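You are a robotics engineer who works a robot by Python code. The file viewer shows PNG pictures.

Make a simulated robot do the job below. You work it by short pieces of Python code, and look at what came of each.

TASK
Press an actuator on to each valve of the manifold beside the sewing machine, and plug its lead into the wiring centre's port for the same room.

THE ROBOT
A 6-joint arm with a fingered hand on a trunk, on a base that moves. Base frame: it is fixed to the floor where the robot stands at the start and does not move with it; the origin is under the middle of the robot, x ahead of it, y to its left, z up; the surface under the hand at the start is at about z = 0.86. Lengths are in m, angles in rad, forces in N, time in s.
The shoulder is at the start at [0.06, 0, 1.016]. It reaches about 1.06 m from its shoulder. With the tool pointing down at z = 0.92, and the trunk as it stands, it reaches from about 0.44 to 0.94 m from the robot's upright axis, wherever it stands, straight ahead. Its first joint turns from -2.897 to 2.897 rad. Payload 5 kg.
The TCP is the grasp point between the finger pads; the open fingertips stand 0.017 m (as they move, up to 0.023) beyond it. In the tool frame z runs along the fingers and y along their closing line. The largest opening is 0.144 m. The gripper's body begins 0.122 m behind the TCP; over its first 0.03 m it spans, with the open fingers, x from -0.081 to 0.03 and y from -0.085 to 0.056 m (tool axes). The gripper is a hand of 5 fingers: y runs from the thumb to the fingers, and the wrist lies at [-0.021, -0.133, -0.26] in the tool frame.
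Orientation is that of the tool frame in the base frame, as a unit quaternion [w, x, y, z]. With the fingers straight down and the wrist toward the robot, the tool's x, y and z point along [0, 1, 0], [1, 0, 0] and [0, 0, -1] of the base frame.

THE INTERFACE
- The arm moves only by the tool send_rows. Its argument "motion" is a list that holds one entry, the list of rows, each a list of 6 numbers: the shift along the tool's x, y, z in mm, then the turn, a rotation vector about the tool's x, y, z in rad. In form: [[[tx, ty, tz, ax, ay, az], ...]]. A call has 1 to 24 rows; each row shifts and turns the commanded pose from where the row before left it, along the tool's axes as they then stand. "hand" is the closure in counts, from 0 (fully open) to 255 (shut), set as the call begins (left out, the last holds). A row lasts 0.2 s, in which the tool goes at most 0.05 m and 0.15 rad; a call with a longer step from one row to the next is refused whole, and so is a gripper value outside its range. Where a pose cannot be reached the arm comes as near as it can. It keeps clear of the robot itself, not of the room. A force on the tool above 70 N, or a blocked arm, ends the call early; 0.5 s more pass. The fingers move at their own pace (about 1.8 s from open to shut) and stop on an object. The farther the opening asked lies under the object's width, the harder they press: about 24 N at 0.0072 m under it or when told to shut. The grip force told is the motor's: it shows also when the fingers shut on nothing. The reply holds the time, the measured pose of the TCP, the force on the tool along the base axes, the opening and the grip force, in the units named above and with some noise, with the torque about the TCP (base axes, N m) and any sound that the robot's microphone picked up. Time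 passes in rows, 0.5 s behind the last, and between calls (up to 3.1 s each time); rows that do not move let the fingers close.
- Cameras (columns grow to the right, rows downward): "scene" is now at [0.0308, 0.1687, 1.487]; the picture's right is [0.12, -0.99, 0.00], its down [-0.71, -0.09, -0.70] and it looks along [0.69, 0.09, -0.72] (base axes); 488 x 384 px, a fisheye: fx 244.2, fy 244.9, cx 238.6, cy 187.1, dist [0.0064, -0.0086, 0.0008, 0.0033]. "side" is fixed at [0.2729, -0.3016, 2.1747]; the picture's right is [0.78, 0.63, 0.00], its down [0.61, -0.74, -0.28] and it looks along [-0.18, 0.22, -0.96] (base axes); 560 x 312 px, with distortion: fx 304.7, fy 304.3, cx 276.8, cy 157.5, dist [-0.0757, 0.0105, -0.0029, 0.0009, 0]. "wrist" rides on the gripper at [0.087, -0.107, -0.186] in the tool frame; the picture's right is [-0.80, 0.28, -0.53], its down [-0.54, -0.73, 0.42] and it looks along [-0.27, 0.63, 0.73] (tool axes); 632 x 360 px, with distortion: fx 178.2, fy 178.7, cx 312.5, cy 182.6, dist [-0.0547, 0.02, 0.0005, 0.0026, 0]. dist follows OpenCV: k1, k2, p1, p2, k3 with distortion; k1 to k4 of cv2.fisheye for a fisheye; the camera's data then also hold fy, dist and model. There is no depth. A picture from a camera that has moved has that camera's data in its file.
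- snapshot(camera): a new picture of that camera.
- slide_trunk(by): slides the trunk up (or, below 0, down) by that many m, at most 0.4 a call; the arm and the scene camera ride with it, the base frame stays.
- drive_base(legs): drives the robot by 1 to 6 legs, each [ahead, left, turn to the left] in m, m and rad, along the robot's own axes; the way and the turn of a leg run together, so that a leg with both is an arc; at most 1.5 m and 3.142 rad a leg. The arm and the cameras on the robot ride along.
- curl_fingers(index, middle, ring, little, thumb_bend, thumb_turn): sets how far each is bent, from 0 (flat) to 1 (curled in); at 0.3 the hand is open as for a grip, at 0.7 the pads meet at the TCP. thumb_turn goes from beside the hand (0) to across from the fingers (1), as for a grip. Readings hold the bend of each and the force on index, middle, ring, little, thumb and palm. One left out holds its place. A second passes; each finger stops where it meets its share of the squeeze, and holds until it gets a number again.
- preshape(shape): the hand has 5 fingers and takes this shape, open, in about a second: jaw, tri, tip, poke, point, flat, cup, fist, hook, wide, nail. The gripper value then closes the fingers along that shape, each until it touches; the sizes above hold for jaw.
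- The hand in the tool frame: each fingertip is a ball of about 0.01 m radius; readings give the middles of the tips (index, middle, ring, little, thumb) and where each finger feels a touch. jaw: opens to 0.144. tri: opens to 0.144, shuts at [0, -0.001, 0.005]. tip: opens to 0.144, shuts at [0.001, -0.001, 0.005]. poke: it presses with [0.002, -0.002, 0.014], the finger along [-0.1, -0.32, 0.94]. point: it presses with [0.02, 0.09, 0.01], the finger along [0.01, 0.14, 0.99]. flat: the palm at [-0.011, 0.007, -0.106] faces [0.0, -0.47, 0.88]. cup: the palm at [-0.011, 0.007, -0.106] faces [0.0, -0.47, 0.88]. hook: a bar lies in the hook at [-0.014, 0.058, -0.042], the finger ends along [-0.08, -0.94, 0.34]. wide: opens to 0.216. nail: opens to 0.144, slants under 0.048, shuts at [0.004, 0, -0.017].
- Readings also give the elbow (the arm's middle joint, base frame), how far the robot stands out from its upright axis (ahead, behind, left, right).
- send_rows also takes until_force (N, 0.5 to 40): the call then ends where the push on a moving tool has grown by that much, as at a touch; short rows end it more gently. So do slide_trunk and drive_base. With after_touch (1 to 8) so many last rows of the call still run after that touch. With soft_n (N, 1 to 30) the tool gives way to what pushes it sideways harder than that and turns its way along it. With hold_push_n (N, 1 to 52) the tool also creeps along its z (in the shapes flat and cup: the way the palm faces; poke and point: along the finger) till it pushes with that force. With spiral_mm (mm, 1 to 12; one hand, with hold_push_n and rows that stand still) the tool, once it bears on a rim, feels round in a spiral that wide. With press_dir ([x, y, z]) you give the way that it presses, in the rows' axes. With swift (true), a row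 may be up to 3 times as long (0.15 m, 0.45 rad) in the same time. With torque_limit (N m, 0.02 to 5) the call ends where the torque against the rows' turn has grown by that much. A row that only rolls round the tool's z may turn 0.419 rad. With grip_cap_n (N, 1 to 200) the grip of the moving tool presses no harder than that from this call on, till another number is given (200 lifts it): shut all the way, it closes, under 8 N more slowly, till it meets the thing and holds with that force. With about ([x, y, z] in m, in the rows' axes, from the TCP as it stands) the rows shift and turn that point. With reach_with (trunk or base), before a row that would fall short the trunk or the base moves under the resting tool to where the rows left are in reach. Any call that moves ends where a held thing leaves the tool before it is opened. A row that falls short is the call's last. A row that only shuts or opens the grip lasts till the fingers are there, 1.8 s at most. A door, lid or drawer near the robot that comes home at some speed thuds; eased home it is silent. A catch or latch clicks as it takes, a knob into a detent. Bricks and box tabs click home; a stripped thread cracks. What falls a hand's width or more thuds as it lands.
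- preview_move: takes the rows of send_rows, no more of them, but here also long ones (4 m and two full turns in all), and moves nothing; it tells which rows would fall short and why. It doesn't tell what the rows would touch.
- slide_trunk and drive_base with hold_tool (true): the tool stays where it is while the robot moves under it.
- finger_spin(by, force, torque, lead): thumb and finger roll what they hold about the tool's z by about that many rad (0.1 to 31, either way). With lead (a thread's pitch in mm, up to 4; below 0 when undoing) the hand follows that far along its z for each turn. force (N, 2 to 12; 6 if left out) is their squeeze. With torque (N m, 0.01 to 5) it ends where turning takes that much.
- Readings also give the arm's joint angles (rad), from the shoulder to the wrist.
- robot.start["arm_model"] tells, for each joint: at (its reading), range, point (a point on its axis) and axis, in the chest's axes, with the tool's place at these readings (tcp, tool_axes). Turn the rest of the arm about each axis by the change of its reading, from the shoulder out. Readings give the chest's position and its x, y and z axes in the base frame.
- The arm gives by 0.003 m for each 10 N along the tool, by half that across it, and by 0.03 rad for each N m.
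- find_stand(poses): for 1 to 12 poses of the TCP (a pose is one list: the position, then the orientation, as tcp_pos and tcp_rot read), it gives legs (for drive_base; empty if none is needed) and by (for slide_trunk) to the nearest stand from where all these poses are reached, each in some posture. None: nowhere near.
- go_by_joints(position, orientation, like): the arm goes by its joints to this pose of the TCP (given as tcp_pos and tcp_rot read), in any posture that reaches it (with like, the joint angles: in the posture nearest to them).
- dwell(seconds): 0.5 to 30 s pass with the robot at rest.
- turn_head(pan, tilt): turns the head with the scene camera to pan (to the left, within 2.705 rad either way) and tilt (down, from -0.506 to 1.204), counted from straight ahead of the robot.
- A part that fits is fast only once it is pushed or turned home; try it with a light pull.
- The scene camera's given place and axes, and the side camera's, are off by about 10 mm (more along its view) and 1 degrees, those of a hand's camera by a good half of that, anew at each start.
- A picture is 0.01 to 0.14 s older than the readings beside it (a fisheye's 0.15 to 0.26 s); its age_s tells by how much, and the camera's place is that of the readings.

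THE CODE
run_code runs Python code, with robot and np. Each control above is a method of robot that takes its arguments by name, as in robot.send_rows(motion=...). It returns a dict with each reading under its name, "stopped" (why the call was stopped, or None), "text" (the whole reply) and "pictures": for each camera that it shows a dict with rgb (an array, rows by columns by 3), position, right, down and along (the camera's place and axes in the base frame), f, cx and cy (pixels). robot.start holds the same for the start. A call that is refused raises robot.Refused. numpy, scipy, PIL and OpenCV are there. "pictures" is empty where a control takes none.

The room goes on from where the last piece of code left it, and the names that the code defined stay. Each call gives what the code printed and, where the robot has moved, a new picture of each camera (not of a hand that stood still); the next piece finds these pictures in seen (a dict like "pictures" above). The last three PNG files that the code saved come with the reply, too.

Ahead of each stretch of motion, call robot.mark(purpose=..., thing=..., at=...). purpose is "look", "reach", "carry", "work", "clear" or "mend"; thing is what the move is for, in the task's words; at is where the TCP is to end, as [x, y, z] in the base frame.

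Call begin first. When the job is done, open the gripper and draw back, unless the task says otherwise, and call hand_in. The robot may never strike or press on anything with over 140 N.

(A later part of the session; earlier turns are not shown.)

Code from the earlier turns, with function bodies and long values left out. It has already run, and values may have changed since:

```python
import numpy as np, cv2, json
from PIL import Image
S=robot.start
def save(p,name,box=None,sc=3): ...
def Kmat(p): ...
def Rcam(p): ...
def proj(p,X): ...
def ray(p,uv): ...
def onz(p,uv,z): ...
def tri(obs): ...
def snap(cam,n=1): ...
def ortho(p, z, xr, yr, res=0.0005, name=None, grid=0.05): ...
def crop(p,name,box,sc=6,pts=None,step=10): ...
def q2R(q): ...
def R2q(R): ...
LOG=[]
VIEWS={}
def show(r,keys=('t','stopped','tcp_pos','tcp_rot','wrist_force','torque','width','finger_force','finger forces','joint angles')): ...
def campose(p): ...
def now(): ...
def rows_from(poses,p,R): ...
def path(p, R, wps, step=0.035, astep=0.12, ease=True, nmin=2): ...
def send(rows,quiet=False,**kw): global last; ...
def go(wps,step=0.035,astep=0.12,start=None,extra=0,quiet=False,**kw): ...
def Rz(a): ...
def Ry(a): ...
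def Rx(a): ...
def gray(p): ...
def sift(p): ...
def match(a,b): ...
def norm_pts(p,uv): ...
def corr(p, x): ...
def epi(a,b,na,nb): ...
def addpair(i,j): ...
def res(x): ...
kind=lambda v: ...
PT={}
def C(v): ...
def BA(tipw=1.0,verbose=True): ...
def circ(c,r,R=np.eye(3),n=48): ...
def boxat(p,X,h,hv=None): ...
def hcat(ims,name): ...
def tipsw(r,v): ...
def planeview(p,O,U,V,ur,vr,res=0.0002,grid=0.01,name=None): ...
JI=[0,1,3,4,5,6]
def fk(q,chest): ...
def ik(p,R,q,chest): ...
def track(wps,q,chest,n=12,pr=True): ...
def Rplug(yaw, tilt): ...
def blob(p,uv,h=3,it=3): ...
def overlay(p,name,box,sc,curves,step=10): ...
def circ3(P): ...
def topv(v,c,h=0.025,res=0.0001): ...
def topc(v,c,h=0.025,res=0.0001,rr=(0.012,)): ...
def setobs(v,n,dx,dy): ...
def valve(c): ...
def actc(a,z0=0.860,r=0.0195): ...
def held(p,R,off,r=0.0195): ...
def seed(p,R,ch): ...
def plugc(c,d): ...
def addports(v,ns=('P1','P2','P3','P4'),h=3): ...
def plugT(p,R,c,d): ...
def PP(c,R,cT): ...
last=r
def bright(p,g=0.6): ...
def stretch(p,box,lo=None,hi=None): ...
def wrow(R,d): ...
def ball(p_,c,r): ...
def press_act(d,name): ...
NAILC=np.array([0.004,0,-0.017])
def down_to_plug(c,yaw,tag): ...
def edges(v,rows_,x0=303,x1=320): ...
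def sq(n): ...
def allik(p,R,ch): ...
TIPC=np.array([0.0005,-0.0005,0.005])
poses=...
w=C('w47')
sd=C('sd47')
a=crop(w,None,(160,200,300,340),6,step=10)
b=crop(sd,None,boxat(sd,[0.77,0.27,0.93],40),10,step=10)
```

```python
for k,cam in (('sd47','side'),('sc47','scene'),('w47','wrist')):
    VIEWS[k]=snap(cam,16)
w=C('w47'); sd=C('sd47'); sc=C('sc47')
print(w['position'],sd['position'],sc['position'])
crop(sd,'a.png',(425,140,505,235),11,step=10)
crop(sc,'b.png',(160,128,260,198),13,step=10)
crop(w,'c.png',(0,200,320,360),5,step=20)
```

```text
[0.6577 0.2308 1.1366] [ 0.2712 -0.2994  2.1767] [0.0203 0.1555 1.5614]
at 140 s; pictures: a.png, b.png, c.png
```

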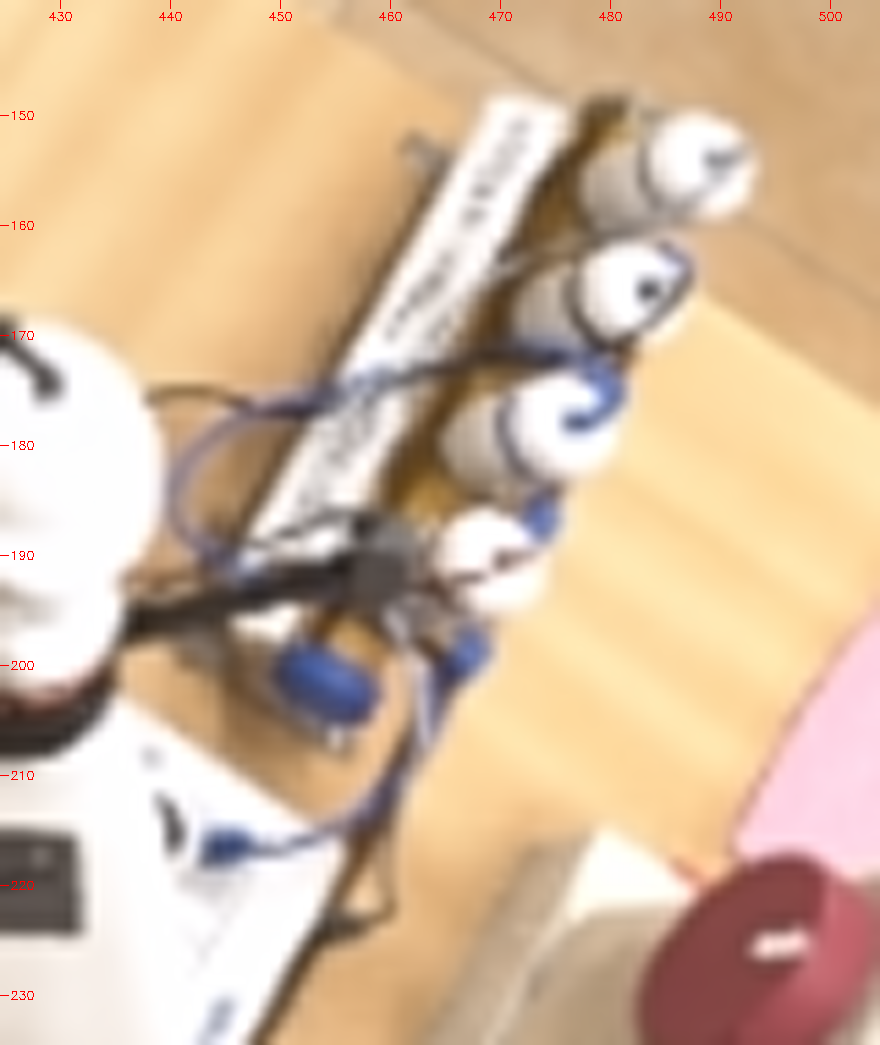

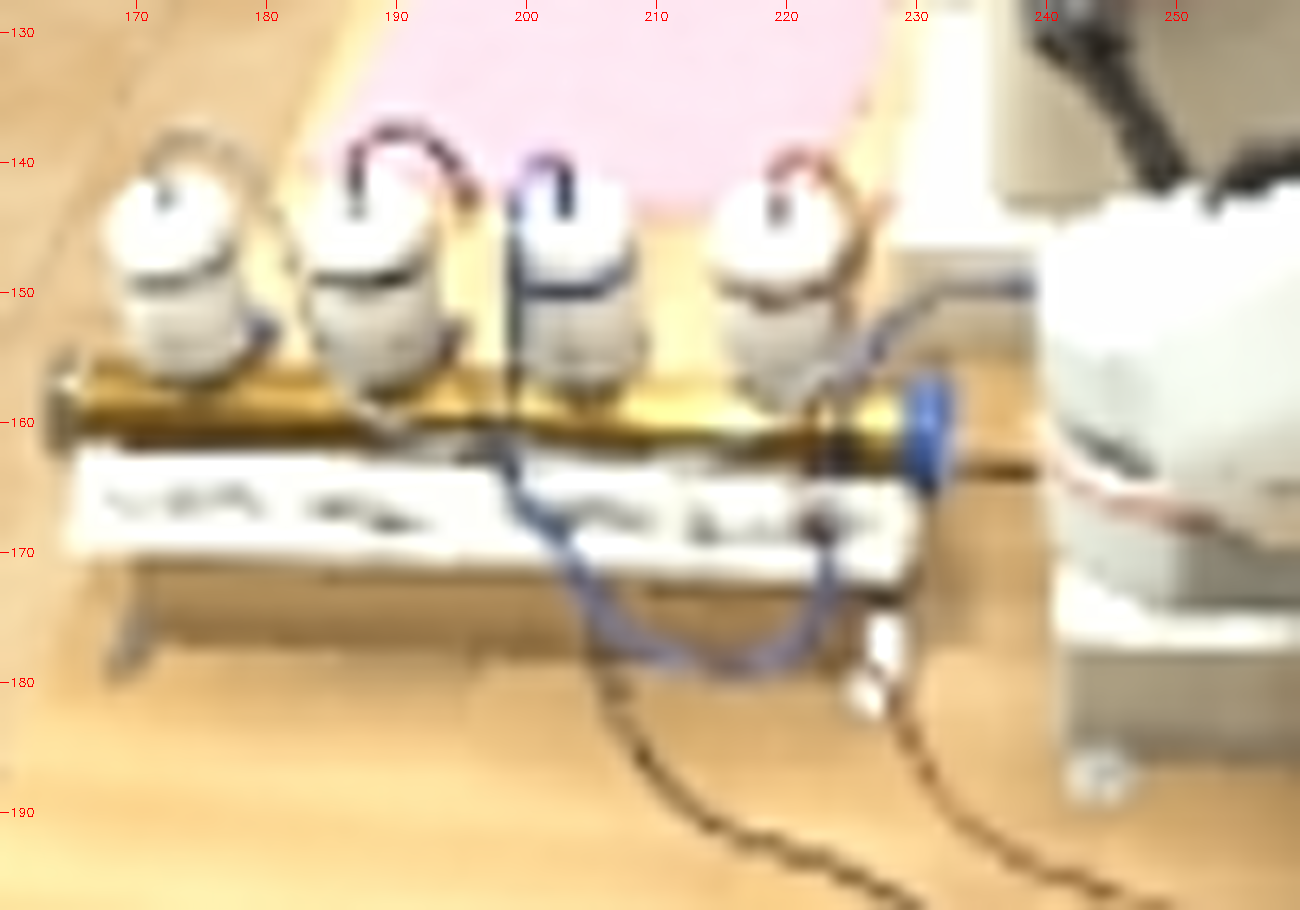

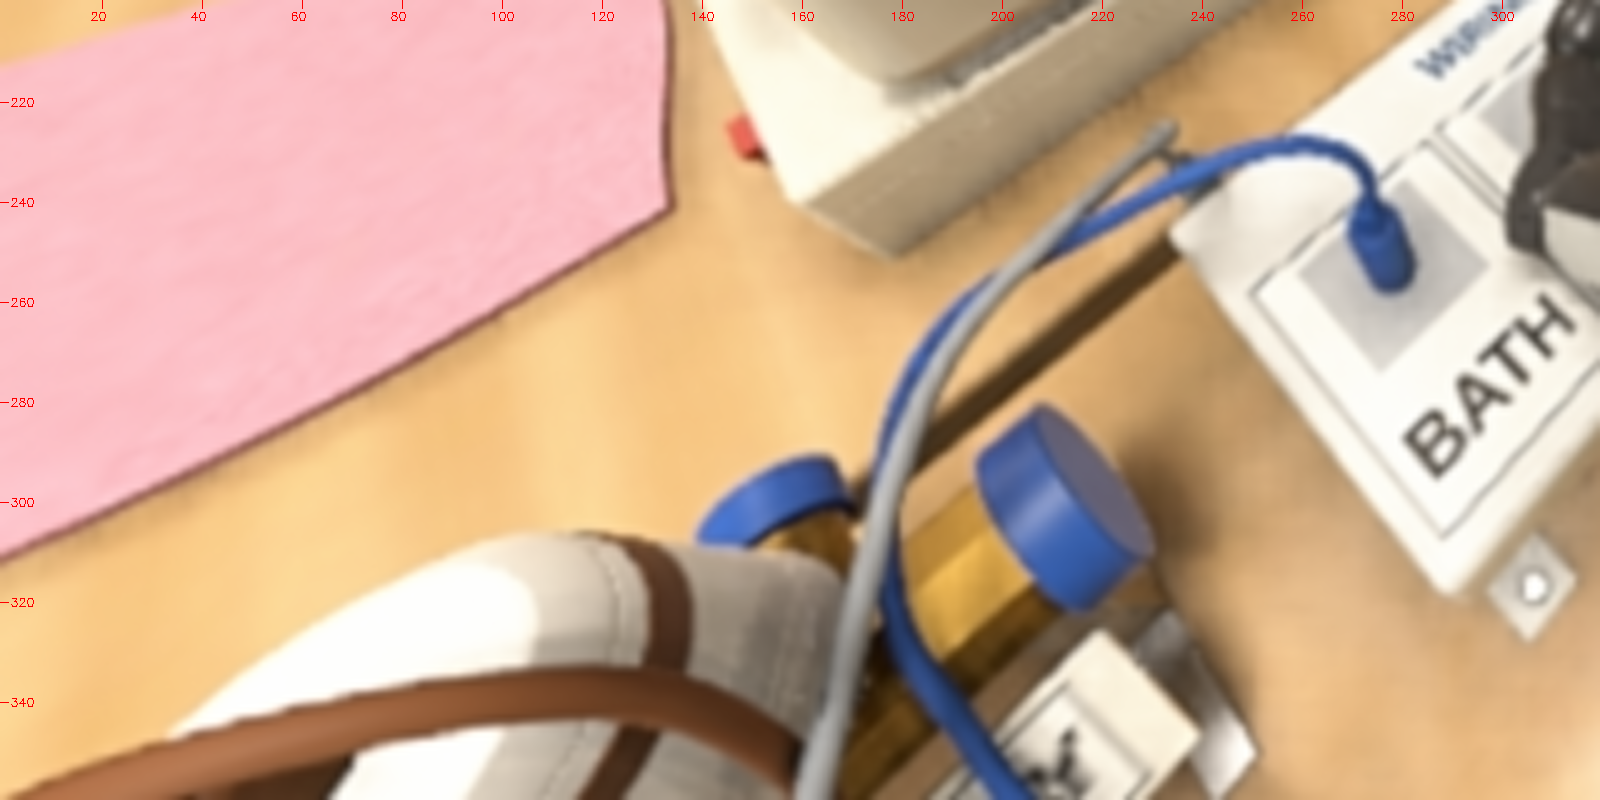

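```python
def dens(pl,n=20):
    pl=np.array(pl,float); return np.concatenate([np.linspace(pl[i],pl[i+1],n,endpoint=False) for i in range(len(pl)-1)]+[pl[-1:]])
def match(pa,pts,pb,poly,zr=(0.85,1.06)):
    D=dens(poly); out=[]
    for uv in pts:
        zs=np.arange(zr[0],zr[1],0.0005); X=np.array([onz(pa,uv,zr[0]),onz(pa,uv,zr[1])]); X=X[0]+(X[1]-X[0])*((zs-zr[0])/(zr[1]-zr[0]))[:,None]
        U=proj(pb,X); d=np.linalg.norm(U[:,None]-D[None],axis=2).min(1); i=d.argmin(); ok=zs[d<d[i]+0.5]
        out.append(X[i]); print(uv,X[i].round(3),'res %.1f'%d[i],'z range',ok.min().round(3),ok.max().round(3))
    return np.array(out)
gw=[(240,235),(235,231.5),(232,229),(234,225),(226,231.5),(218,239),(210,248),(203,254),(196,262),(188,274),(182,286),(177,298),(173,312),(168,328),(164,346),(162,358)]
gs=[(453.5,224.3),(456.5,223.6),(460,222.3),(459.7,218),(460.5,213),(462,209),(463.3,205),(462.7,200),(461,196),(460,193)]
bw=[(274,240),(272,233),(268,230),(260,228.3),(250,230),(240,233.5),(230,238.5),(220,244),(196,257),(186,267),(179,281),(176,295),(178,318),(183,330),(192,344),(202,358)]
bs=[(446,216.5),(450,217),(455,215.7),(459,213),(462,208),(464.3,203),(463,199),(460,196),(452,194),(446,191)]
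GL=match(w,gw,sd,gs); print(); BL=match(w,bw,sd,bs)
a=overlay(sc,None,(205,130,260,185),12,[GL,BL]); b=overlay(sd,None,(435,185,480,235),12,[GL,BL]); hcat([a,b],'a.png')
```

```text
(240, 235) [0.814 0.234 0.879] res 0.1 z range 0.873 0.885
(235, 231.5) [0.815 0.236 0.894] res 0.1 z range 0.889 0.9
(232, 229) [0.814 0.237 0.905] res 0.1 z range 0.9 0.911
(234, 225) [0.808 0.232 0.919] res 0.0 z range 0.914 0.923
(226, 231.5) [0.784 0.242 0.953] res 0.0 z range 0.896 0.971
(218, 239) [0.773 0.251 0.965] res 0.0 z range 0.949 0.975
(210, 248) [0.776 0.263 0.956] res 0.0 z range 0.945 0.967
(203, 254) [0.774 0.271 0.957] res 0.0 z range 0.947 0.97
(196, 262) [0.775 0.28  0.952] res 0.0 z range 0.94 0.964
(188, 274) [0.782 0.298 0.93 ] res 0.1 z range 0.914 0.944
(182, 286) [0.799 0.322 0.887] res 0.0 z range 0.87 0.92
(177, 298) [0.809 0.346 0.85 ] res 0.1 z range 0.85 0.896
(173, 312) [0.795 0.354 0.852] res 1.1 z range 0.85 1.06
(168, 328) [0.783 0.365 0.85 ] res 1.1 z range 0.85 1.06
(164, 346) [0.768 0.373 0.85 ] res 1.8 z range 0.85 1.06
(162, 358) [0.685 0.27  1.06 ] res 2.8 z range 0.945 1.06

(274, 240) [0.741 0.208 0.949] res 0.1 z range 0.945 0.954
(272, 233) [0.743 0.207 0.962] res 0.0 z range 0.958 0.966
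(268, 230) [0.746 0.209 0.966] res 0.0 z range 0.962 0.97
(260, 228.3) [0.751 0.214 0.971] res 0.0 z range 0.967 0.975
(250, 230) [0.758 0.222 0.968] res 0.1 z range 0.964 0.973
(240, 233.5) [0.763 0.232 0.966] res 0.0 z range 0.96 0.971
(230, 238.5) [0.768 0.242 0.96 ] res 0.1 z range 0.954 0.967
(220, 244) [0.772 0.253 0.958] res 0.0 z range 0.949 0.967
(196, 257) [0.763 0.272 0.976] res 0.1 z range 0.967 0.986
(186, 267) [0.764 0.283 0.971] res 0.1 z range 0.96 0.981
(179, 281) [0.78  0.306 0.933] res 0.0 z range 0.922 1.06
(176, 295) [0.812 0.344 0.854] res 0.1 z range 0.85 1.06
(178, 318) [0.715 0.285 1.008] res 0.1 z range 0.981 1.031
(183, 330) [0.723 0.302 0.968] res 0.2 z range 0.93 1.004
(192, 344) [0.725 0.319 0.92 ] res 0.1 z range 0.867 0.957
(202, 358) [0.712 0.321 0.909] res 0.0 z range 0.878 0.943
at 140 s; pictures: a.png
```

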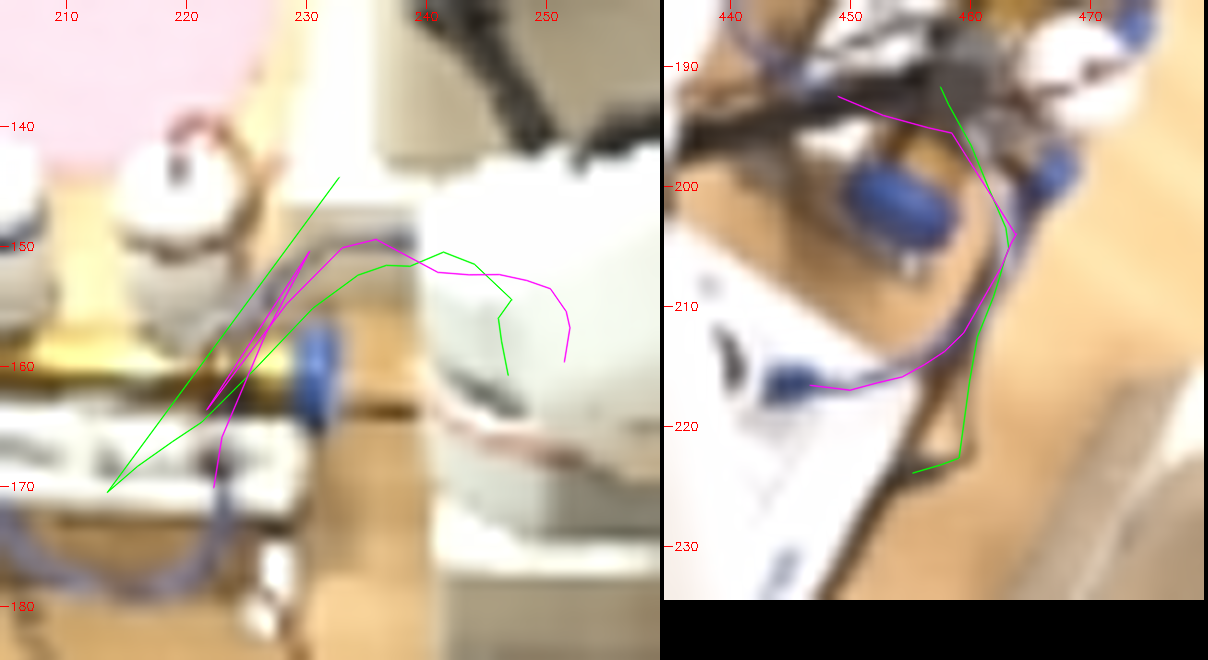

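```python
for k in VIEWS:
    r=VIEWS[k].get('read',{})
    print(k,r.get('t'),r.get('shape'),r.get('width'),r.get('tcp_pos'))
for r in LOG:
    if r.get('shape')=='tip': print(r['t'],r['width'],r['finger_force'],r['bend'],r['fingertips'][0],r['fingertips'][4],r['finger forces'], r.get('stopped'))
```

```text
w0 None None None None
w1 None None None None
sc1 None None None None
sd1 None None None None
w2 None None None None
sd0 None None None None
w3 None None None None
w4 None None None None
w5 None None None None
w6 None None None None
w7 None None None None
w8 None None None None
w9 None None None None
w10 None None None None
w11 None None None None
w12 None None None None
w13 None None None None
w14 None None None None
w15 None None None None
w16 None None None None
w17 None None None None
w18 None None None None
w19 None None None None
w20 None None None None
w21 None None None None
w22 None None None None
w23 None None None None
w24 None None None None
w25 None None None None
sc25 None None None None
w26 None None None None
sc26 None None None None
sd26 None None None None
w27 None None None None
sc27 None None None None
w28 None None None None
w29 None None None None
w30 None None None None
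w31 None None None None
w32 None None None None
sc32 None None None None
sd32 None None None None
w33 None None None None
w34 None None None None
w35 None None None None
w36 None None None None
w37 None None None None
w38 None None None None
sd38 None None None None
w39 None None None None
w40a None None None None
w40 None None None None
sc40 None None None None
w41 None None None None
w42 None None None None
w43 None None None None
w44 None None None None
sc44 None None None None
sd44 None None None None
w45 None None None None
w46 None None None None
sd46 None None None None
sc46 None None None None
w47 None None None None
sd47 None None None None
sc47 None None None None
40.8 0.0327 0.0 [0.64, 0.94, 0.96, 0.97, 0.61, 1.0] [0.0009, 0.0208, 0.0037] [0.0009, -0.0233, 0.0026] [0.1, 0.1, 0.1, 0.1, 0.0, 0.0] None
44.5 0.0323 0.0 [0.6, 0.93, 0.95, 0.96, 0.61, 1.0] [0.0005, 0.0267, 0.0063] [0.0, -0.0281, 0.005] [0.1, 0.0, 0.0, 0.0, 0.1, 0.0] None
45.9 0.0326 0.0 [0.6, 0.93, 0.95, 0.96, 0.61, 1.0] [0.0005, 0.0267, 0.0063] [0.0007, -0.0283, 0.0038] [0.0, 0.0, 0.0, 0.1, 1.0, 0.1] stopped in row 5: the force on the tool changed by as much as was asked; the commanded pose now lies on the row's line, as far along as the tool got
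47.3 0.0339 0.0 [0.6, 0.93, 0.95, 0.96, 0.61, 1.0] [0.0005, 0.0267, 0.0063] [-0.0001, -0.0279, 0.0032] [1.4, 0.1, 0.0, 0.1, 0.0, 0.0] stopped in row 5: the force on the tool changed by as much as was asked; the commanded pose now lies on the row's line, as far along as the tool got
49.0 0.0045 10.6 [0.7, 0.95, 0.97, 0.98, 0.68, 1.0] [0.0023, 0.0069, 0.0043] [0.0005, -0.0123, 0.0028] [5.6, 0.0, 0.0, 0.0, 6.3, 0.0] None
50.6 0.0583 0.1 [0.53, 0.93, 0.95, 0.96, 0.54, 1.0] [-0.0001, 0.0396, 0.006] [-0.0009, -0.0404, 0.0058] [0.0, 0.0, 0.0, 0.0, 0.0, 0.0] None
at 140 s; pictures: none, as the robot has not moved
```

```python
ims=[]
for k in ['w28','w29','w30','w31','w32','w33','w34','w35','w36','w37','w38','w39']:
    im=crop(VIEWS[k],None,(250,120,460,300),2,step=0); cv2.putText(im,k,(5,20),0,0.7,(255,0,0),2); ims.append(im)
Image.fromarray(np.concatenate([np.concatenate(ims[i:i+4],1) for i in (0,4,8)],0)).save('a.png')
for r in LOG:
    if r['t']>100 or 40<r['t']<52: print(r['t'],r.get('shape'),r['tcp_pos'],r['width'],r['finger_force'],r['wrist_force'],(r.get('stopped') or '')[:30])
```

```text
40.8 tip [0.5969, 0.5212, 1.0914] 0.0327 0.0 [-0.7, 0.2, -0.2] 
44.5 tip [0.6, 0.52, 0.8831] 0.0323 0.0 [0.0, 0.2, -0.4] 
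45.9 tip [0.5998, 0.5194, 0.8781] 0.0326 0.0 [0.2, 0.0, 1.0] stopped in row 5: the force on
47.3 tip [0.6002, 0.519, 0.8787] 0.0339 0.0 [0.6, 0.8, 1.8] stopped in row 5: the force on
49.0 tip [0.6003, 0.5208, 0.8801] 0.0045 10.6 [-0.2, 0.5, 5.5] 
50.6 tip [0.5969, 0.528, 0.9501] 0.0583 0.1 [0.8, 0.1, -0.3] 
100.1 tri [0.735, 0.4513, 0.9956] 0.0284 23.8 [-1.8, -0.9, -5.4] 
101.9 tri [0.7231, 0.4553, 1.0701] 0.061 0.1 [-0.3, 0.6, 0.1] 
105.3 tri [0.4667, 0.4568, 0.9413] 0.061 0.0 [-0.1, -0.2, -0.7] 
107.6 tri [0.4684, 0.4576, 0.8942] 0.061 0.1 [-0.7, 1.0, -0.4] 
109.9 tri [0.4685, 0.4576, 0.894] 0.0294 16.8 [0.2, -0.7, -1.2] 
114.9 tri [0.7374, 0.5126, 1.0092] 0.0267 24.1 [0.4, -0.1, -0.8] 
117.0 tri [0.7354, 0.5142, 0.9941] 0.0269 24.0 [-4.3, -2.0, 2.4] stopped in row 8: the force on
118.0 tri [0.7353, 0.5139, 0.9944] 0.0268 23.8 [-4.8, 1.0, -2.2] 
120.4 tri [0.7208, 0.514, 1.0731] 0.0609 0.0 [0.5, 0.4, -0.2] 
124.4 nail [0.4881, 0.2312, 0.9769] 0.0259 0.1 [0.4, -0.2, -0.5] 
126.9 nail [0.4729, 0.2052, 0.8833] 0.0259 0.2 [-0.3, -0.1, 0.1] 
128.8 nail [0.4719, 0.2032, 0.8651] 0.0259 0.1 [0.0, -0.7, 0.4] stopped in row 7: the force on
129.6 nail [0.4718, 0.2038, 0.8639] 0.026 0.1 [-1.3, 0.5, 2.8] 
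130.9 nail [0.474, 0.2038, 0.865] 0.0067 4.8 [0.6, -1.5, 5.3] 
132.4 nail [0.4717, 0.2039, 0.8645] 0.0065 11.0 [-0.1, -0.1, 4.0] 
133.5 nail [0.4706, 0.2039, 0.8882] 0.0058 7.4 [0.0, 0.0, 0.9] 
137.1 nail [0.7274, 0.1412, 0.937] 0.0046 7.6 [0.3, 0.9, 0.2] 
138.4 nail [0.7441, 0.151, 0.9279] 0.0042 7.0 [0.1, -0.1, -0.7] 
140.0 nail [0.7464, 0.1492, 0.9206] 0.0 9.0 [0.2, 0.1, 0.0] stopped in row 6: the held thi
at 140 s; pictures: a.png
```

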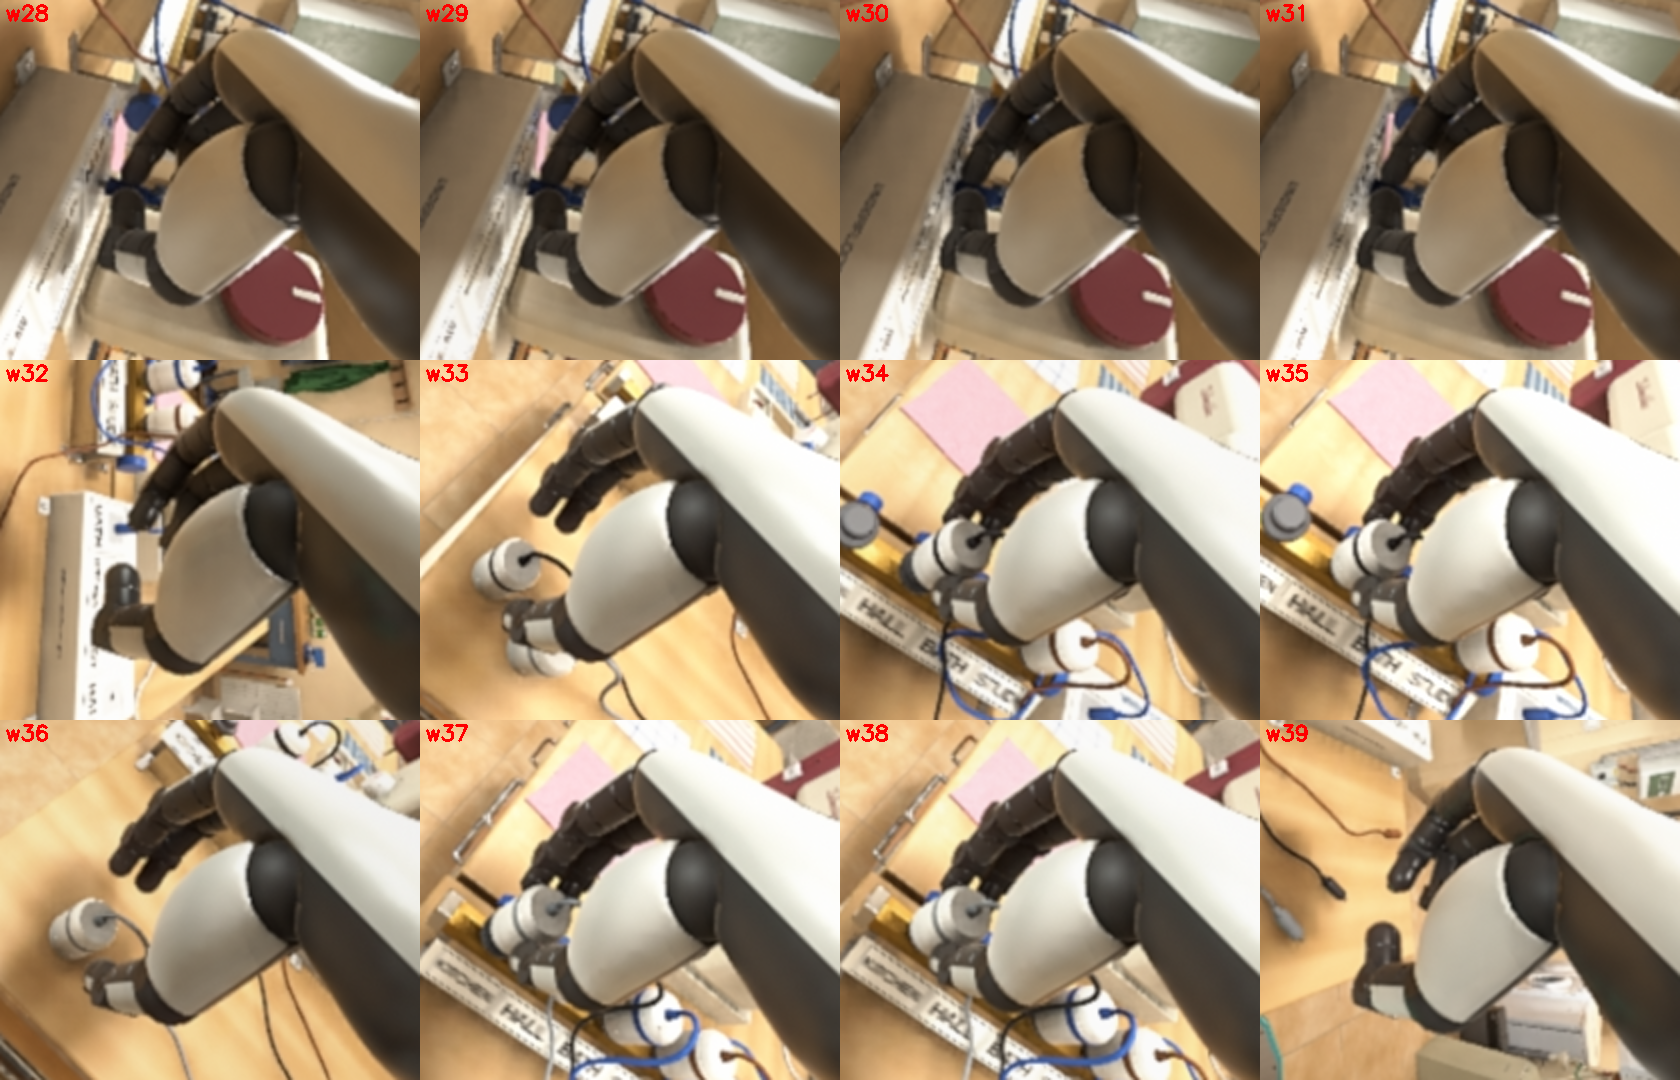

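```python
ims=[]
for k in ['w16','w17','w18','w19','w20','w21','w22','w23','w24','w25','w26','w27']:
    im=crop(VIEWS[k],None,(250,120,460,300),2,step=0); cv2.putText(im,k+' '+str(campose(VIEWS[k])[0].round(3)),(5,20),0,0.6,(255,0,0),2); ims.append(im)
Image.fromarray(np.concatenate([np.concatenate(ims[i:i+4],1) for i in (0,4,8)],0)).save('a.png')
```

```text
at 140 s; pictures: a.png
```

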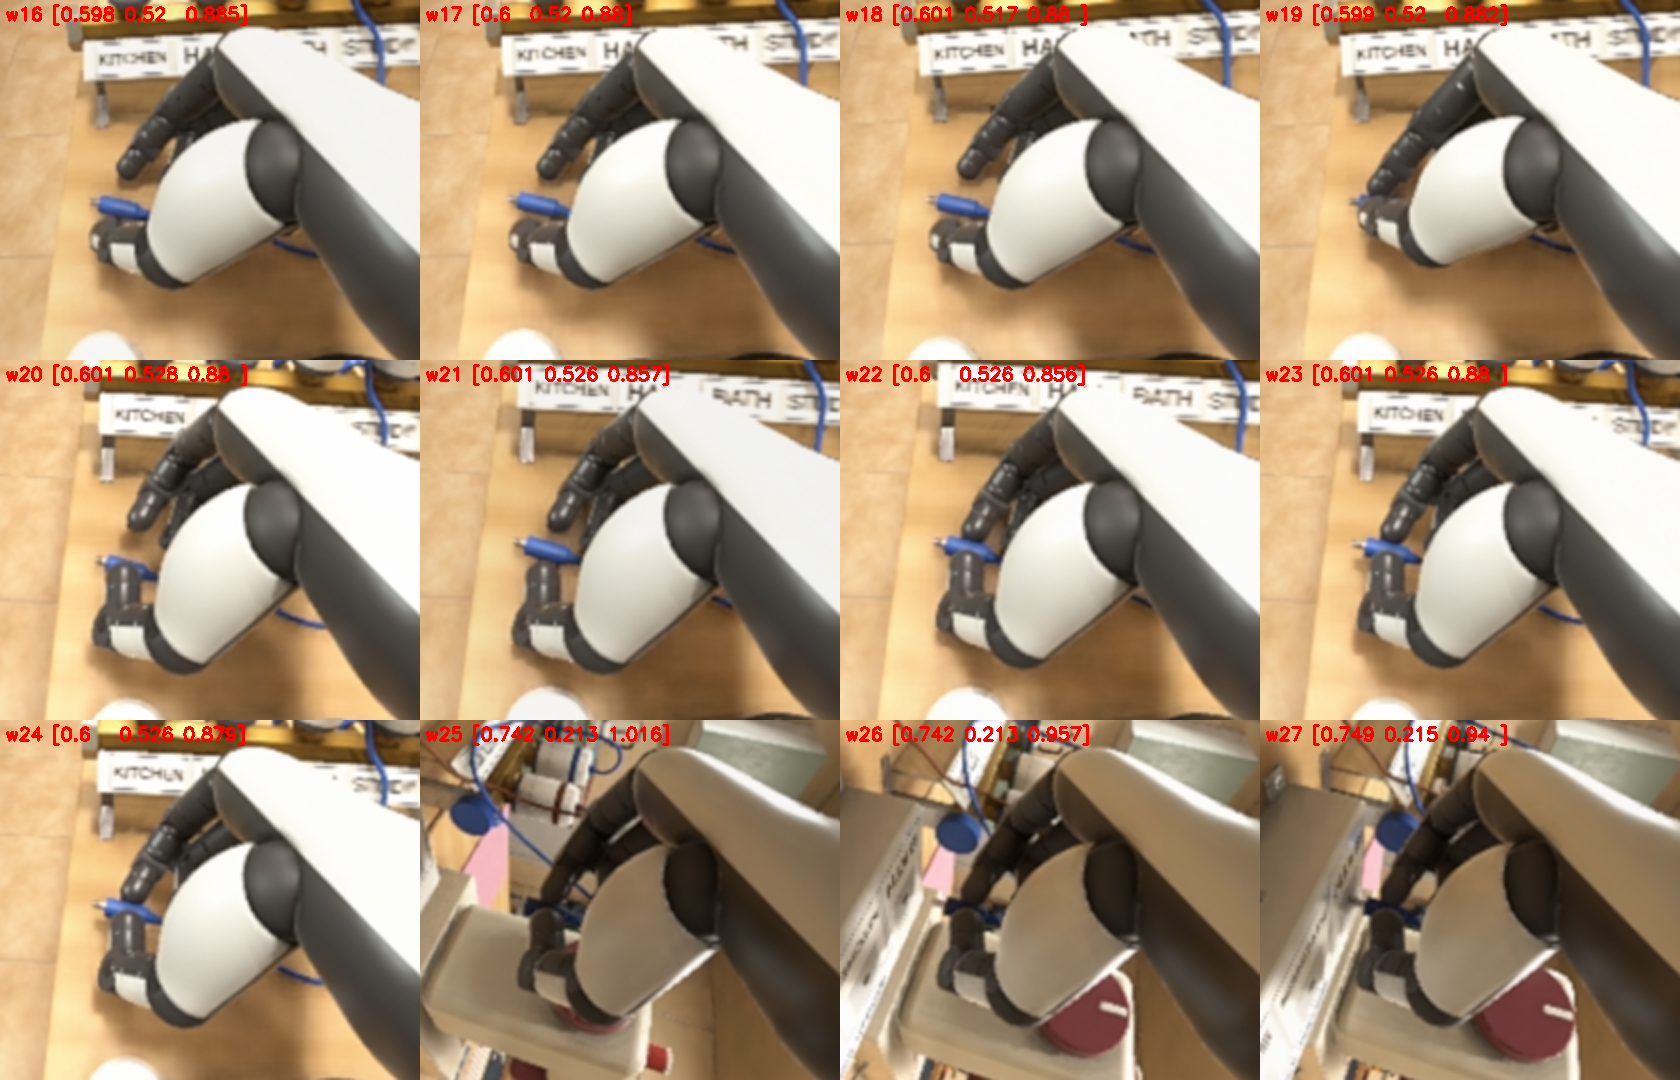

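```python
def toolpt(key,uv,x):
    v=C(key); p,R=campose(VIEWS[key]); o=R.T@(np.array(v['position'])-p); d=R.T@ray(v,uv); t=(x-o[0])/d[0]; return o+t*d,t
for n,uv,x in (('itip',(314,204),0.0005),('iDIP',(325,188.5),0.004),('iPIP',(339,175),0.007),('iMCP',(367,157),0.013),('ttip',(301.5,237.5),0),('tIP',(307.5,246),0.002),('tMCP',(332.5,247.5),0.004),('tCMC',(386,205),0.008)):
    for dx in (-0.004,0,0.004):
        X,t=toolpt('w16',uv,x+dx); print(n,X.round(3),'mm/px %.2f'%(t/178*1000),end=' | ')
    print()
```

```text
itip [-0.004  0.029  0.012] mm/px 1.52 | itip [0.001 0.023 0.003] mm/px 1.46 | itip [ 0.005  0.017 -0.006] mm/px 1.39 | 
iDIP [ 0.     0.044 -0.015] mm/px 1.45 | iDIP [ 0.004  0.036 -0.024] mm/px 1.38 | iDIP [ 0.008  0.029 -0.032] mm/px 1.32 | 
iPIP [ 0.003  0.047 -0.05 ] mm/px 1.32 | iPIP [ 0.007  0.039 -0.057] mm/px 1.26 | iPIP [ 0.011  0.032 -0.064] mm/px 1.20 | 
iMCP [ 0.009  0.032 -0.106] mm/px 1.07 | iMCP [ 0.013  0.025 -0.111] mm/px 1.02 | iMCP [ 0.017  0.018 -0.115] mm/px 0.96 | 
ttip [-0.004 -0.025  0.017] mm/px 1.41 | ttip [ 0.    -0.028  0.007] mm/px 1.35 | ttip [ 0.004 -0.032 -0.002] mm/px 1.29 | 
tIP [-0.002 -0.042 -0.013] mm/px 1.23 | tIP [ 0.002 -0.045 -0.021] mm/px 1.17 | tIP [ 0.006 -0.049 -0.03 ] mm/px 1.12 | 
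tMCP [ 0.    -0.053 -0.067] mm/px 0.95 | tMCP [ 0.004 -0.056 -0.073] mm/px 0.91 | tMCP [ 0.008 -0.059 -0.079] mm/px 0.87 | 
tCMC [ 0.004 -0.033 -0.127] mm/px 0.77 | tCMC [ 0.008 -0.037 -0.131] mm/px 0.73 | tCMC [ 0.012 -0.041 -0.134] mm/px 0.70 |
at 140 s; pictures: none, as the robot has not moved
```

```python
def seg(a,b,ra,rb=None,n=6):
    rb=ra if rb is None else rb
    return np.c_[np.linspace(a,b,n),np.linspace(ra,rb,n)]
def handmodel(shape='tip',op=0.02):
    h=op/2+0.01
    if shape=='tip':
        I=[(0.001,h,0.005),(0.004,0.014+0.88*h,-0.019),(0.007,0.032+0.5*h,-0.048),(0.01,0.04,-0.095)]
        T=[(0,-h,0.004),(0.002,-0.02-0.9*h,-0.022),(0.004,-0.04-0.55*h,-0.07),(0.008,-0.037,-0.131)]
    else:
        I=[(0.004,h,-0.016),(0.006,0.018+0.95*h,-0.026),(0.008,0.04+0.6*h,-0.048),(0.01,0.04,-0.095)]
        T=[(0.003,-h,-0.018),(0.004,-0.034-h,-0.034),(0.004,-0.046-0.6*h,-0.078),(0.008,-0.037,-0.131)]
    P={}
    P['itip']=seg(I[0],I[1],.01,n=4); P['index']=np.r_[seg(I[1],I[2],.0105),seg(I[2],I[3],.011,.014)]
    P['ttip']=seg(T[0],T[1],.0105,.012,n=4); P['thumb']=np.r_[seg(T[1],T[2],.012,.016),seg(T[2],T[3],.017,.022)]
    cu=[]
    for M_,P_,T_ in (((-.014,.044,-.092),(-.013,.02,-.043),(-.012,-.006,-.067)),((-.038,.042,-.095),(-.036,.02,-.047),(-.035,-.01,-.079)),((-.066,.036,-.1),(-.058,.015,-.055),(-.051,-.012,-.088))):
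        cu+= [seg(M_,P_,.014,.0105),seg(P_,T_,.0105,n=4)]
    P['curl']=np.concatenate(cu)
    P['palm']=np.concatenate([seg((x,0.04,-0.097),(x*0.6-0.008,-0.04,-0.16),.016,.022,n=8) for x in (0.014,-0.012,-0.04,-0.066)])
    P['wrist']=seg((-.021,-.05,-.165),(-.021,-.133,-.26),.035,.048)
    P['cam']=np.r_[seg((0.088,-0.114,-0.199),(0.088,-0.118,-0.205),.022,n=2),seg((0.088,-0.114,-0.205),(0,-0.085,-0.2),.008)]
    return P
def dbox(X,lo,hi,c=None,ang=0):
    if ang: X=(X-c)@Rz(ang)+c
    d=np.maximum(np.array(lo)-X,X-np.array(hi)); return np.linalg.norm(np.maximum(d,0),axis=1)+np.minimum(d.max(1),0)
def dpoly(X,pl,r):
    D=dens(pl,5); return np.linalg.norm(X[:,None]-D[None],axis=2).min(1)-r
def dcyl(X,c,ax,r,h):
    ax=np.array(ax,float); v=X-np.array(c); a=v@ax; rr=np.linalg.norm(v-a[:,None]*ax,axis=1)
    d=np.stack([rr-r,np.abs(a)-h],1); return np.linalg.norm(np.maximum(d,0),axis=1)+np.minimum(d.max(1),0)
GLp=np.array([(0.8145,0.235,0.893),(0.814,0.237,0.905),(0.808,0.232,0.919),(0.796,0.237,0.937),(0.784,0.242,0.953),(0.771,0.251,0.967),(0.757,0.266,0.979),(0.742,0.283,0.984),(0.722,0.30,0.98),(0.71,0.33,0.96)])
BLp=np.array([(0.74,0.21,0.95),(0.743,0.207,0.962),(0.751,0.214,0.971),(0.758,0.222,0.97),(0.763,0.232,0.968),(0.766,0.245,0.966),(0.763,0.272,0.972),(0.745,0.29,0.975),(0.723,0.302,0.968),(0.69,0.31,0.94)])
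OBS={'wheel':lambda X:dcyl(X,(0.866,0.231,1.075),(1,0,0),0.046,0.02),
 'machine':lambda X:np.minimum(dbox(X,(0.878,0.17,0.86),(1.2,0.295,1.17)),dbox(X,(0.868,0.16,0.86),(1.2,0.32,0.895))),
 'wc':lambda X:dbox(X,(0.686,-0.004,0.86),(0.790,0.246,0.916),np.array([0.744,0.121,0.9]),2.7),
 'table':lambda X:X[:,2]-0.861,
 'socket':lambda X:dbox(X,(0.83,-0.1,0.8),(0.94,-0.02,1.01)),
 'bplug':lambda X:dcyl(X,(0.7396,0.2108,0.933),(0,0,1),0.006,0.018),
 'blead':lambda X:dpoly(X,BLp,0.002),
 'V':lambda X:np.min([dcyl(X,(x,y,0.975),(0,0,1),0.021,0.037) for x,y in ((0.741,0.331),(0.738,0.393))],0),
 'cap':lambda X:np.minimum(dcyl(X,(0.742,0.42,0.935),(0,1,0),0.02,0.145),dcyl(X,(0.775,0.333,0.935),(1,0,0),0.014,0.02))}
def clear(p,R,H,obs=OBS,skip=()):
    out={}
    for on,f in obs.items():
        best=(9,None)
        for hn,A in H.items():
            if (on,hn) in skip: continue
            d=(f(A[:,:3]@R.T+p)-A[:,3]).min()
            if d<best[0]: best=(d,hn)
        out[on]=best
    return out
def Rp3(yaw,tilt,pitch): return Rplug(yaw,tilt)@Rx(pitch)
H=handmodel('tip',0.02)
for name,X,rest in (('body',np.array([0.8145,0.235,0.884]),GLp[1:]),('relief',np.array([0.8145,0.236,0.899]),GLp[2:]),('apex',GLp[2],GLp[4:]),('lead',GLp[3],GLp[5:])):
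    ob=dict(OBS); ob['glead']=lambda X_,rest=rest:dpoly(X_,rest,0.002); res=[]
    for yaw in range(-180,180,15):
        for tilt in range(-60,61,10):
            for pitch in (-30,-15,0,15,30):
                R=Rp3(yaw,tilt,pitch); p=X-R@TIPC
                A=np.concatenate(list(H.values())); W=A[:,:3]@R.T+p
                hard=min((ob[k](W)-A[:,3]).min() for k in ('wheel','machine','wc','table','bplug','V','cap','socket'))
                if hard<0.0: continue
                soft=min((ob[k](W)-A[:,3]).min() for k in ('blead','glead'))
                res.append((min(hard,soft+0.01),hard,soft,yaw,tilt,pitch))
    res.sort(reverse=True); print(name)
    for r_ in res[:8]: print('   ',np.round(r_,3))
```

```text
body
    [  0.007   0.008  -0.003 -60.      0.      0.   ]
    [   0.003    0.006   -0.007 -105.       0.     -15.   ]
    [  0.003   0.005  -0.007 -75.     10.    -15.   ]
    [ 0.002  0.002 -0.003 90.    20.    15.   ]
    [  0.002   0.007  -0.008 -75.      0.      0.   ]
    [  0.002   0.002   0.001 -45.      0.      0.   ]
    [   0.001    0.001   -0.002 -120.       0.     -30.   ]
    [  0.001   0.009  -0.009 -90.     10.    -15.   ]
relief
    [  0.007   0.007  -0.003 -60.    -10.      0.   ]
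    [  0.007   0.007   0.002 -60.    -10.     15.   ]
    [  0.007   0.007   0.    -75.    -10.     15.   ]
    [  0.006   0.006   0.001 -60.     10.    -15.   ]
    [ 0.005  0.005  0.006 90.    20.    15.   ]
    [  0.003   0.003   0.012 -45.     20.    -15.   ]
    [  0.003   0.003  -0.005 -75.      0.      0.   ]
    [  0.003   0.003   0.006 -45.     10.    -15.   ]
apex
    [  0.009   0.009   0.006 -75.    -10.     15.   ]
    [  0.009   0.009  -0.    -90.      0.    -15.   ]
    [  0.008   0.008  -0.001 -75.    -20.     15.   ]
    [  0.008   0.008  -0.002 -75.    -10.      0.   ]
    [  0.007   0.007  -0.002 -60.    -10.     30.   ]
    [  0.006   0.01   -0.004 -75.    -20.     30.   ]
    [  0.006   0.008  -0.004 -90.      0.      0.   ]
    [  0.006   0.006  -0.002 -75.      0.    -15.   ]
lead
    [   0.014    0.014    0.013 -105.       0.     -15.   ]
    [  0.014   0.014   0.007 -90.      0.      0.   ]
    [  0.013   0.013   0.005 -75.    -10.     15.   ]
    [  0.013   0.014   0.003 -75.    -10.      0.   ]
    [   0.012    0.012    0.004 -105.     -10.       0.   ]
    [  0.012   0.012   0.007 -90.    -10.    -15.   ]
    [   0.012    0.012    0.006 -105.     -10.     -15.   ]
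    [  0.011   0.011   0.011 -90.      0.    -15.   ]
at 140 s; pictures: none, as the robot has not moved
```

```python
for r in LOG:
    if r.get('shape')=='tri' and r['t']>90: print(r['t'],r['width'],r['finger_force'],r['bend'],r['fingertips'],r['finger forces'])
print([ (k,v) for k,v in LOG[-12].items() if k not in ('pictures','text')])
```

```text
91.3 0.029 17.0 [0.61, 0.63, 0.99, 1.0, 0.62, 1.0] [[0.0133, 0.0258, 0.0066], [-0.012, 0.0226, 0.0054], [-0.0354, -0.0108, -0.088], [-0.0511, -0.0102, -0.0965], [0.0007, -0.0257, 0.0045]] [9.1, 6.4, 0.1, 0.1, 15.5, 0.0]
96.7 0.0285 23.5 [0.61, 0.64, 1.0, 1.0, 0.62, 1.0] [[0.0133, 0.0258, 0.0066], [-0.0127, 0.0218, 0.0043], [-0.0358, -0.0058, -0.0927], [-0.0527, -0.0079, -0.0997], [0.0007, -0.0257, 0.0045]] [13.1, 9.7, 0.0, 0.1, 21.4, 0.1]
99.2 0.0288 23.4 [0.61, 0.64, 1.0, 1.0, 0.62, 1.0] [[0.0128, 0.0254, 0.0051], [-0.0124, 0.0214, 0.0046], [-0.0358, -0.0058, -0.0927], [-0.0527, -0.0079, -0.0997], [0.0007, -0.0257, 0.0045]] [15.1, 10.4, 0.0, 0.0, 23.4, 0.0]
100.1 0.0284 23.8 [0.61, 0.64, 1.0, 1.0, 0.62, 1.0] [[0.0128, 0.0254, 0.0051], [-0.0124, 0.0214, 0.0046], [-0.0358, -0.0058, -0.0927], [-0.0527, -0.0079, -0.0997], [0.0007, -0.0257, 0.0045]] [14.1, 10.0, 0.0, 0.0, 22.4, 0.0]
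101.9 0.061 0.1 [0.53, 0.53, 0.96, 0.97, 0.53, 1.0] [[0.0131, 0.0405, 0.0066], [-0.0116, 0.0408, 0.0061], [-0.0361, -0.0091, -0.08], [-0.0522, -0.0112, -0.0889], [-0.0002, -0.0418, 0.0035]] [0.0, 0.1, 0.0, 0.0, 0.1, 0.1]
105.3 0.061 0.0 [0.53, 0.53, 0.95, 0.96, 0.53, 1.0] [[0.0131, 0.0405, 0.0066], [-0.0116, 0.0408, 0.0061], [-0.036, -0.0103, -0.0787], [-0.053, -0.0112, -0.0886], [-0.0002, -0.0418, 0.0035]] [0.0, 0.1, 0.1, 0.0, 0.0, 0.0]
107.6 0.061 0.1 [0.53, 0.53, 0.95, 0.96, 0.53, 1.0] [[0.0131, 0.0405, 0.0066], [-0.0116, 0.0408, 0.0061], [-0.036, -0.0103, -0.0787], [-0.053, -0.0112, -0.0886], [-0.0002, -0.0418, 0.0035]] [0.0, 0.1, 0.1, 0.0, 0.0, 0.0]
109.9 0.0294 16.8 [0.63, 0.65, 0.99, 1.0, 0.59, 1.0] [[0.0121, 0.022, 0.0061], [-0.0127, 0.0195, 0.0043], [-0.0352, -0.0085, -0.0873], [-0.051, -0.01, -0.0965], [0.0, -0.03, 0.0033]] [9.5, 6.3, 0.1, 0.0, 16.3, 0.0]
114.9 0.0267 24.1 [0.63, 0.65, 1.0, 1.0, 0.6, 1.0] [[0.0121, 0.022, 0.0061], [-0.0114, 0.0188, 0.0047], [-0.0368, -0.0059, -0.0938], [-0.0523, -0.0076, -0.1], [0.0, -0.03, 0.0033]] [13.5, 9.5, 0.0, 0.1, 22.3, 0.1]
117.0 0.0269 24.0 [0.64, 0.66, 1.0, 1.0, 0.59, 1.0] [[0.0114, 0.0219, 0.0058], [-0.0132, 0.0175, 0.0045], [-0.0368, -0.0059, -0.0938], [-0.0523, -0.0076, -0.1], [0.0003, -0.0312, 0.0039]] [12.4, 7.4, 0.1, 0.0, 25.4, 0.0]
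118.0 0.0268 23.8 [0.64, 0.66, 1.0, 1.0, 0.59, 1.0] [[0.0114, 0.0219, 0.0058], [-0.0132, 0.0175, 0.0045], [-0.0368, -0.0059, -0.0938], [-0.0523, -0.0076, -0.1], [-0.0003, -0.0307, 0.0047]] [12.9, 6.6, 0.0, 0.0, 23.4, 0.0]
120.4 0.0609 0.0 [0.53, 0.53, 0.95, 0.96, 0.52, 1.0] [[0.0132, 0.0408, 0.0057], [-0.0121, 0.04, 0.0046], [-0.035, -0.0102, -0.0792], [-0.0508, -0.012, -0.0881], [-0.0003, -0.0416, 0.0044]] [0.0, 0.0, 0.1, 0.1, 0.0, 0.0]
[('stopped', None), ('t', 118.0), ('tcp_pos', [0.7353, 0.5139, 0.9944]), ('tcp_rot', [0.001, 0.644, 0.765, -0.005]), ('wrist_force', [-4.8, 1.0, -2.2]), ('mean force', [-2.11, 2.53, -2.57]), ('torque', [0.0, 0.01, 0.1]), ('width', 0.0268), ('finger_force', 23.8), ('shape', 'tri'), ('bend', [0.64, 0.66, 1.0, 1.0, 0.59, 1.0]), ('finger forces', [12.9, 6.6, 0.0, 0.0, 23.4, 0.0]), ('fingertips', [[0.0114, 0.0219, 0.0058], [-0.0132, 0.0175, 0.0045], [-0.0368, -0.0059, -0.0938], [-0.0523, -0.0076, -0.1], [-0.0003, -0.0307, 0.0047]]), ('touch', [[0.0111, 0.0144, 0.0054], [-0.009, 0.0116, 0.0055], None, None, [0.0015, -0.0228, 0.0038]]), ('joint angles', [-0.709, 0.941, 0.0, 0.74, -0.689, 1.089, 0.394]), ('elbow', [0.2944, 0.2042, 1.2662]), ("joints allow a turn about the tool's z of", [0.349, -0.873]), ('trunk travel left (down, up)', [-0.497, 0.093]), ('robot x, y, heading', [-0.003, -0.0015, 0.001]), ('stands out', [0.814, 0.319, 0.598, 0.319]), ('chest position', [0.0023, 0.0019, 1.0875]), ('chest axes', [[1.0, 0.0, -0.0014], [-0.0001, 1.0, -0.0022], [0.0014, 0.0022, 1.0]]), ('head pan, tilt', [0.124, 0.799])]
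at 140 s; pictures: none, as the robot has not moved
```

```python
def drawH(v,p,R,H,box,sc):
    im=crop(v,None,box,sc,step=0); x0,y0=max(box[0],0),max(box[1],0)
    for k,A in H.items():
        W=A[:,:3]@R.T+p; ok=((W-v['position'])@v['along'])>0.02
        uv=(proj(v,W)-[x0,y0]+.5)*sc-.5; rr=A[:,3]/np.linalg.norm(W-v['position'],axis=1)*v['f']*sc
        m=np.zeros(im.shape[:2],np.uint8)
        for (u,vv),r_,o in zip(uv,rr,ok):
            if o: cv2.circle(m,(int(u),int(vv)),int(r_),255,-1)
        cs,_=cv2.findContours(m,cv2.RETR_EXTERNAL,cv2.CHAIN_APPROX_NONE); cv2.drawContours(im,cs,-1,(0,220,0),1)
    return im
Hn=handmodel('nail',0.005); ims=[]
for k,wk in (('sd47','w47'),('sd26','w26'),('sc26','w26'),('sd38','w38'),('sc40','w40'),('sd1','w1')):
    v=C(k); p,R=campose(VIEWS[wk]); b=boxat(v,p+R@np.array([0,-0.03,-0.1]),40); im=drawH(v,p,R,Hn,b,7); ims.append(cv2.resize(im,(560,560)))
Image.fromarray(np.concatenate([np.concatenate(ims[:3],1),np.concatenate(ims[3:],1)],0)).save('a.png')
p,R=campose(VIEWS['w16']); Hh={k:v for k,v in handmodel('tip',0.032).items() if k not in('cam','wrist')}
Image.fromarray(drawH(C('w16'),p,R,Hh,(250,100,632,360),3)).save('b.png')
```

```text
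at 140 s; pictures: a.png, b.png
```

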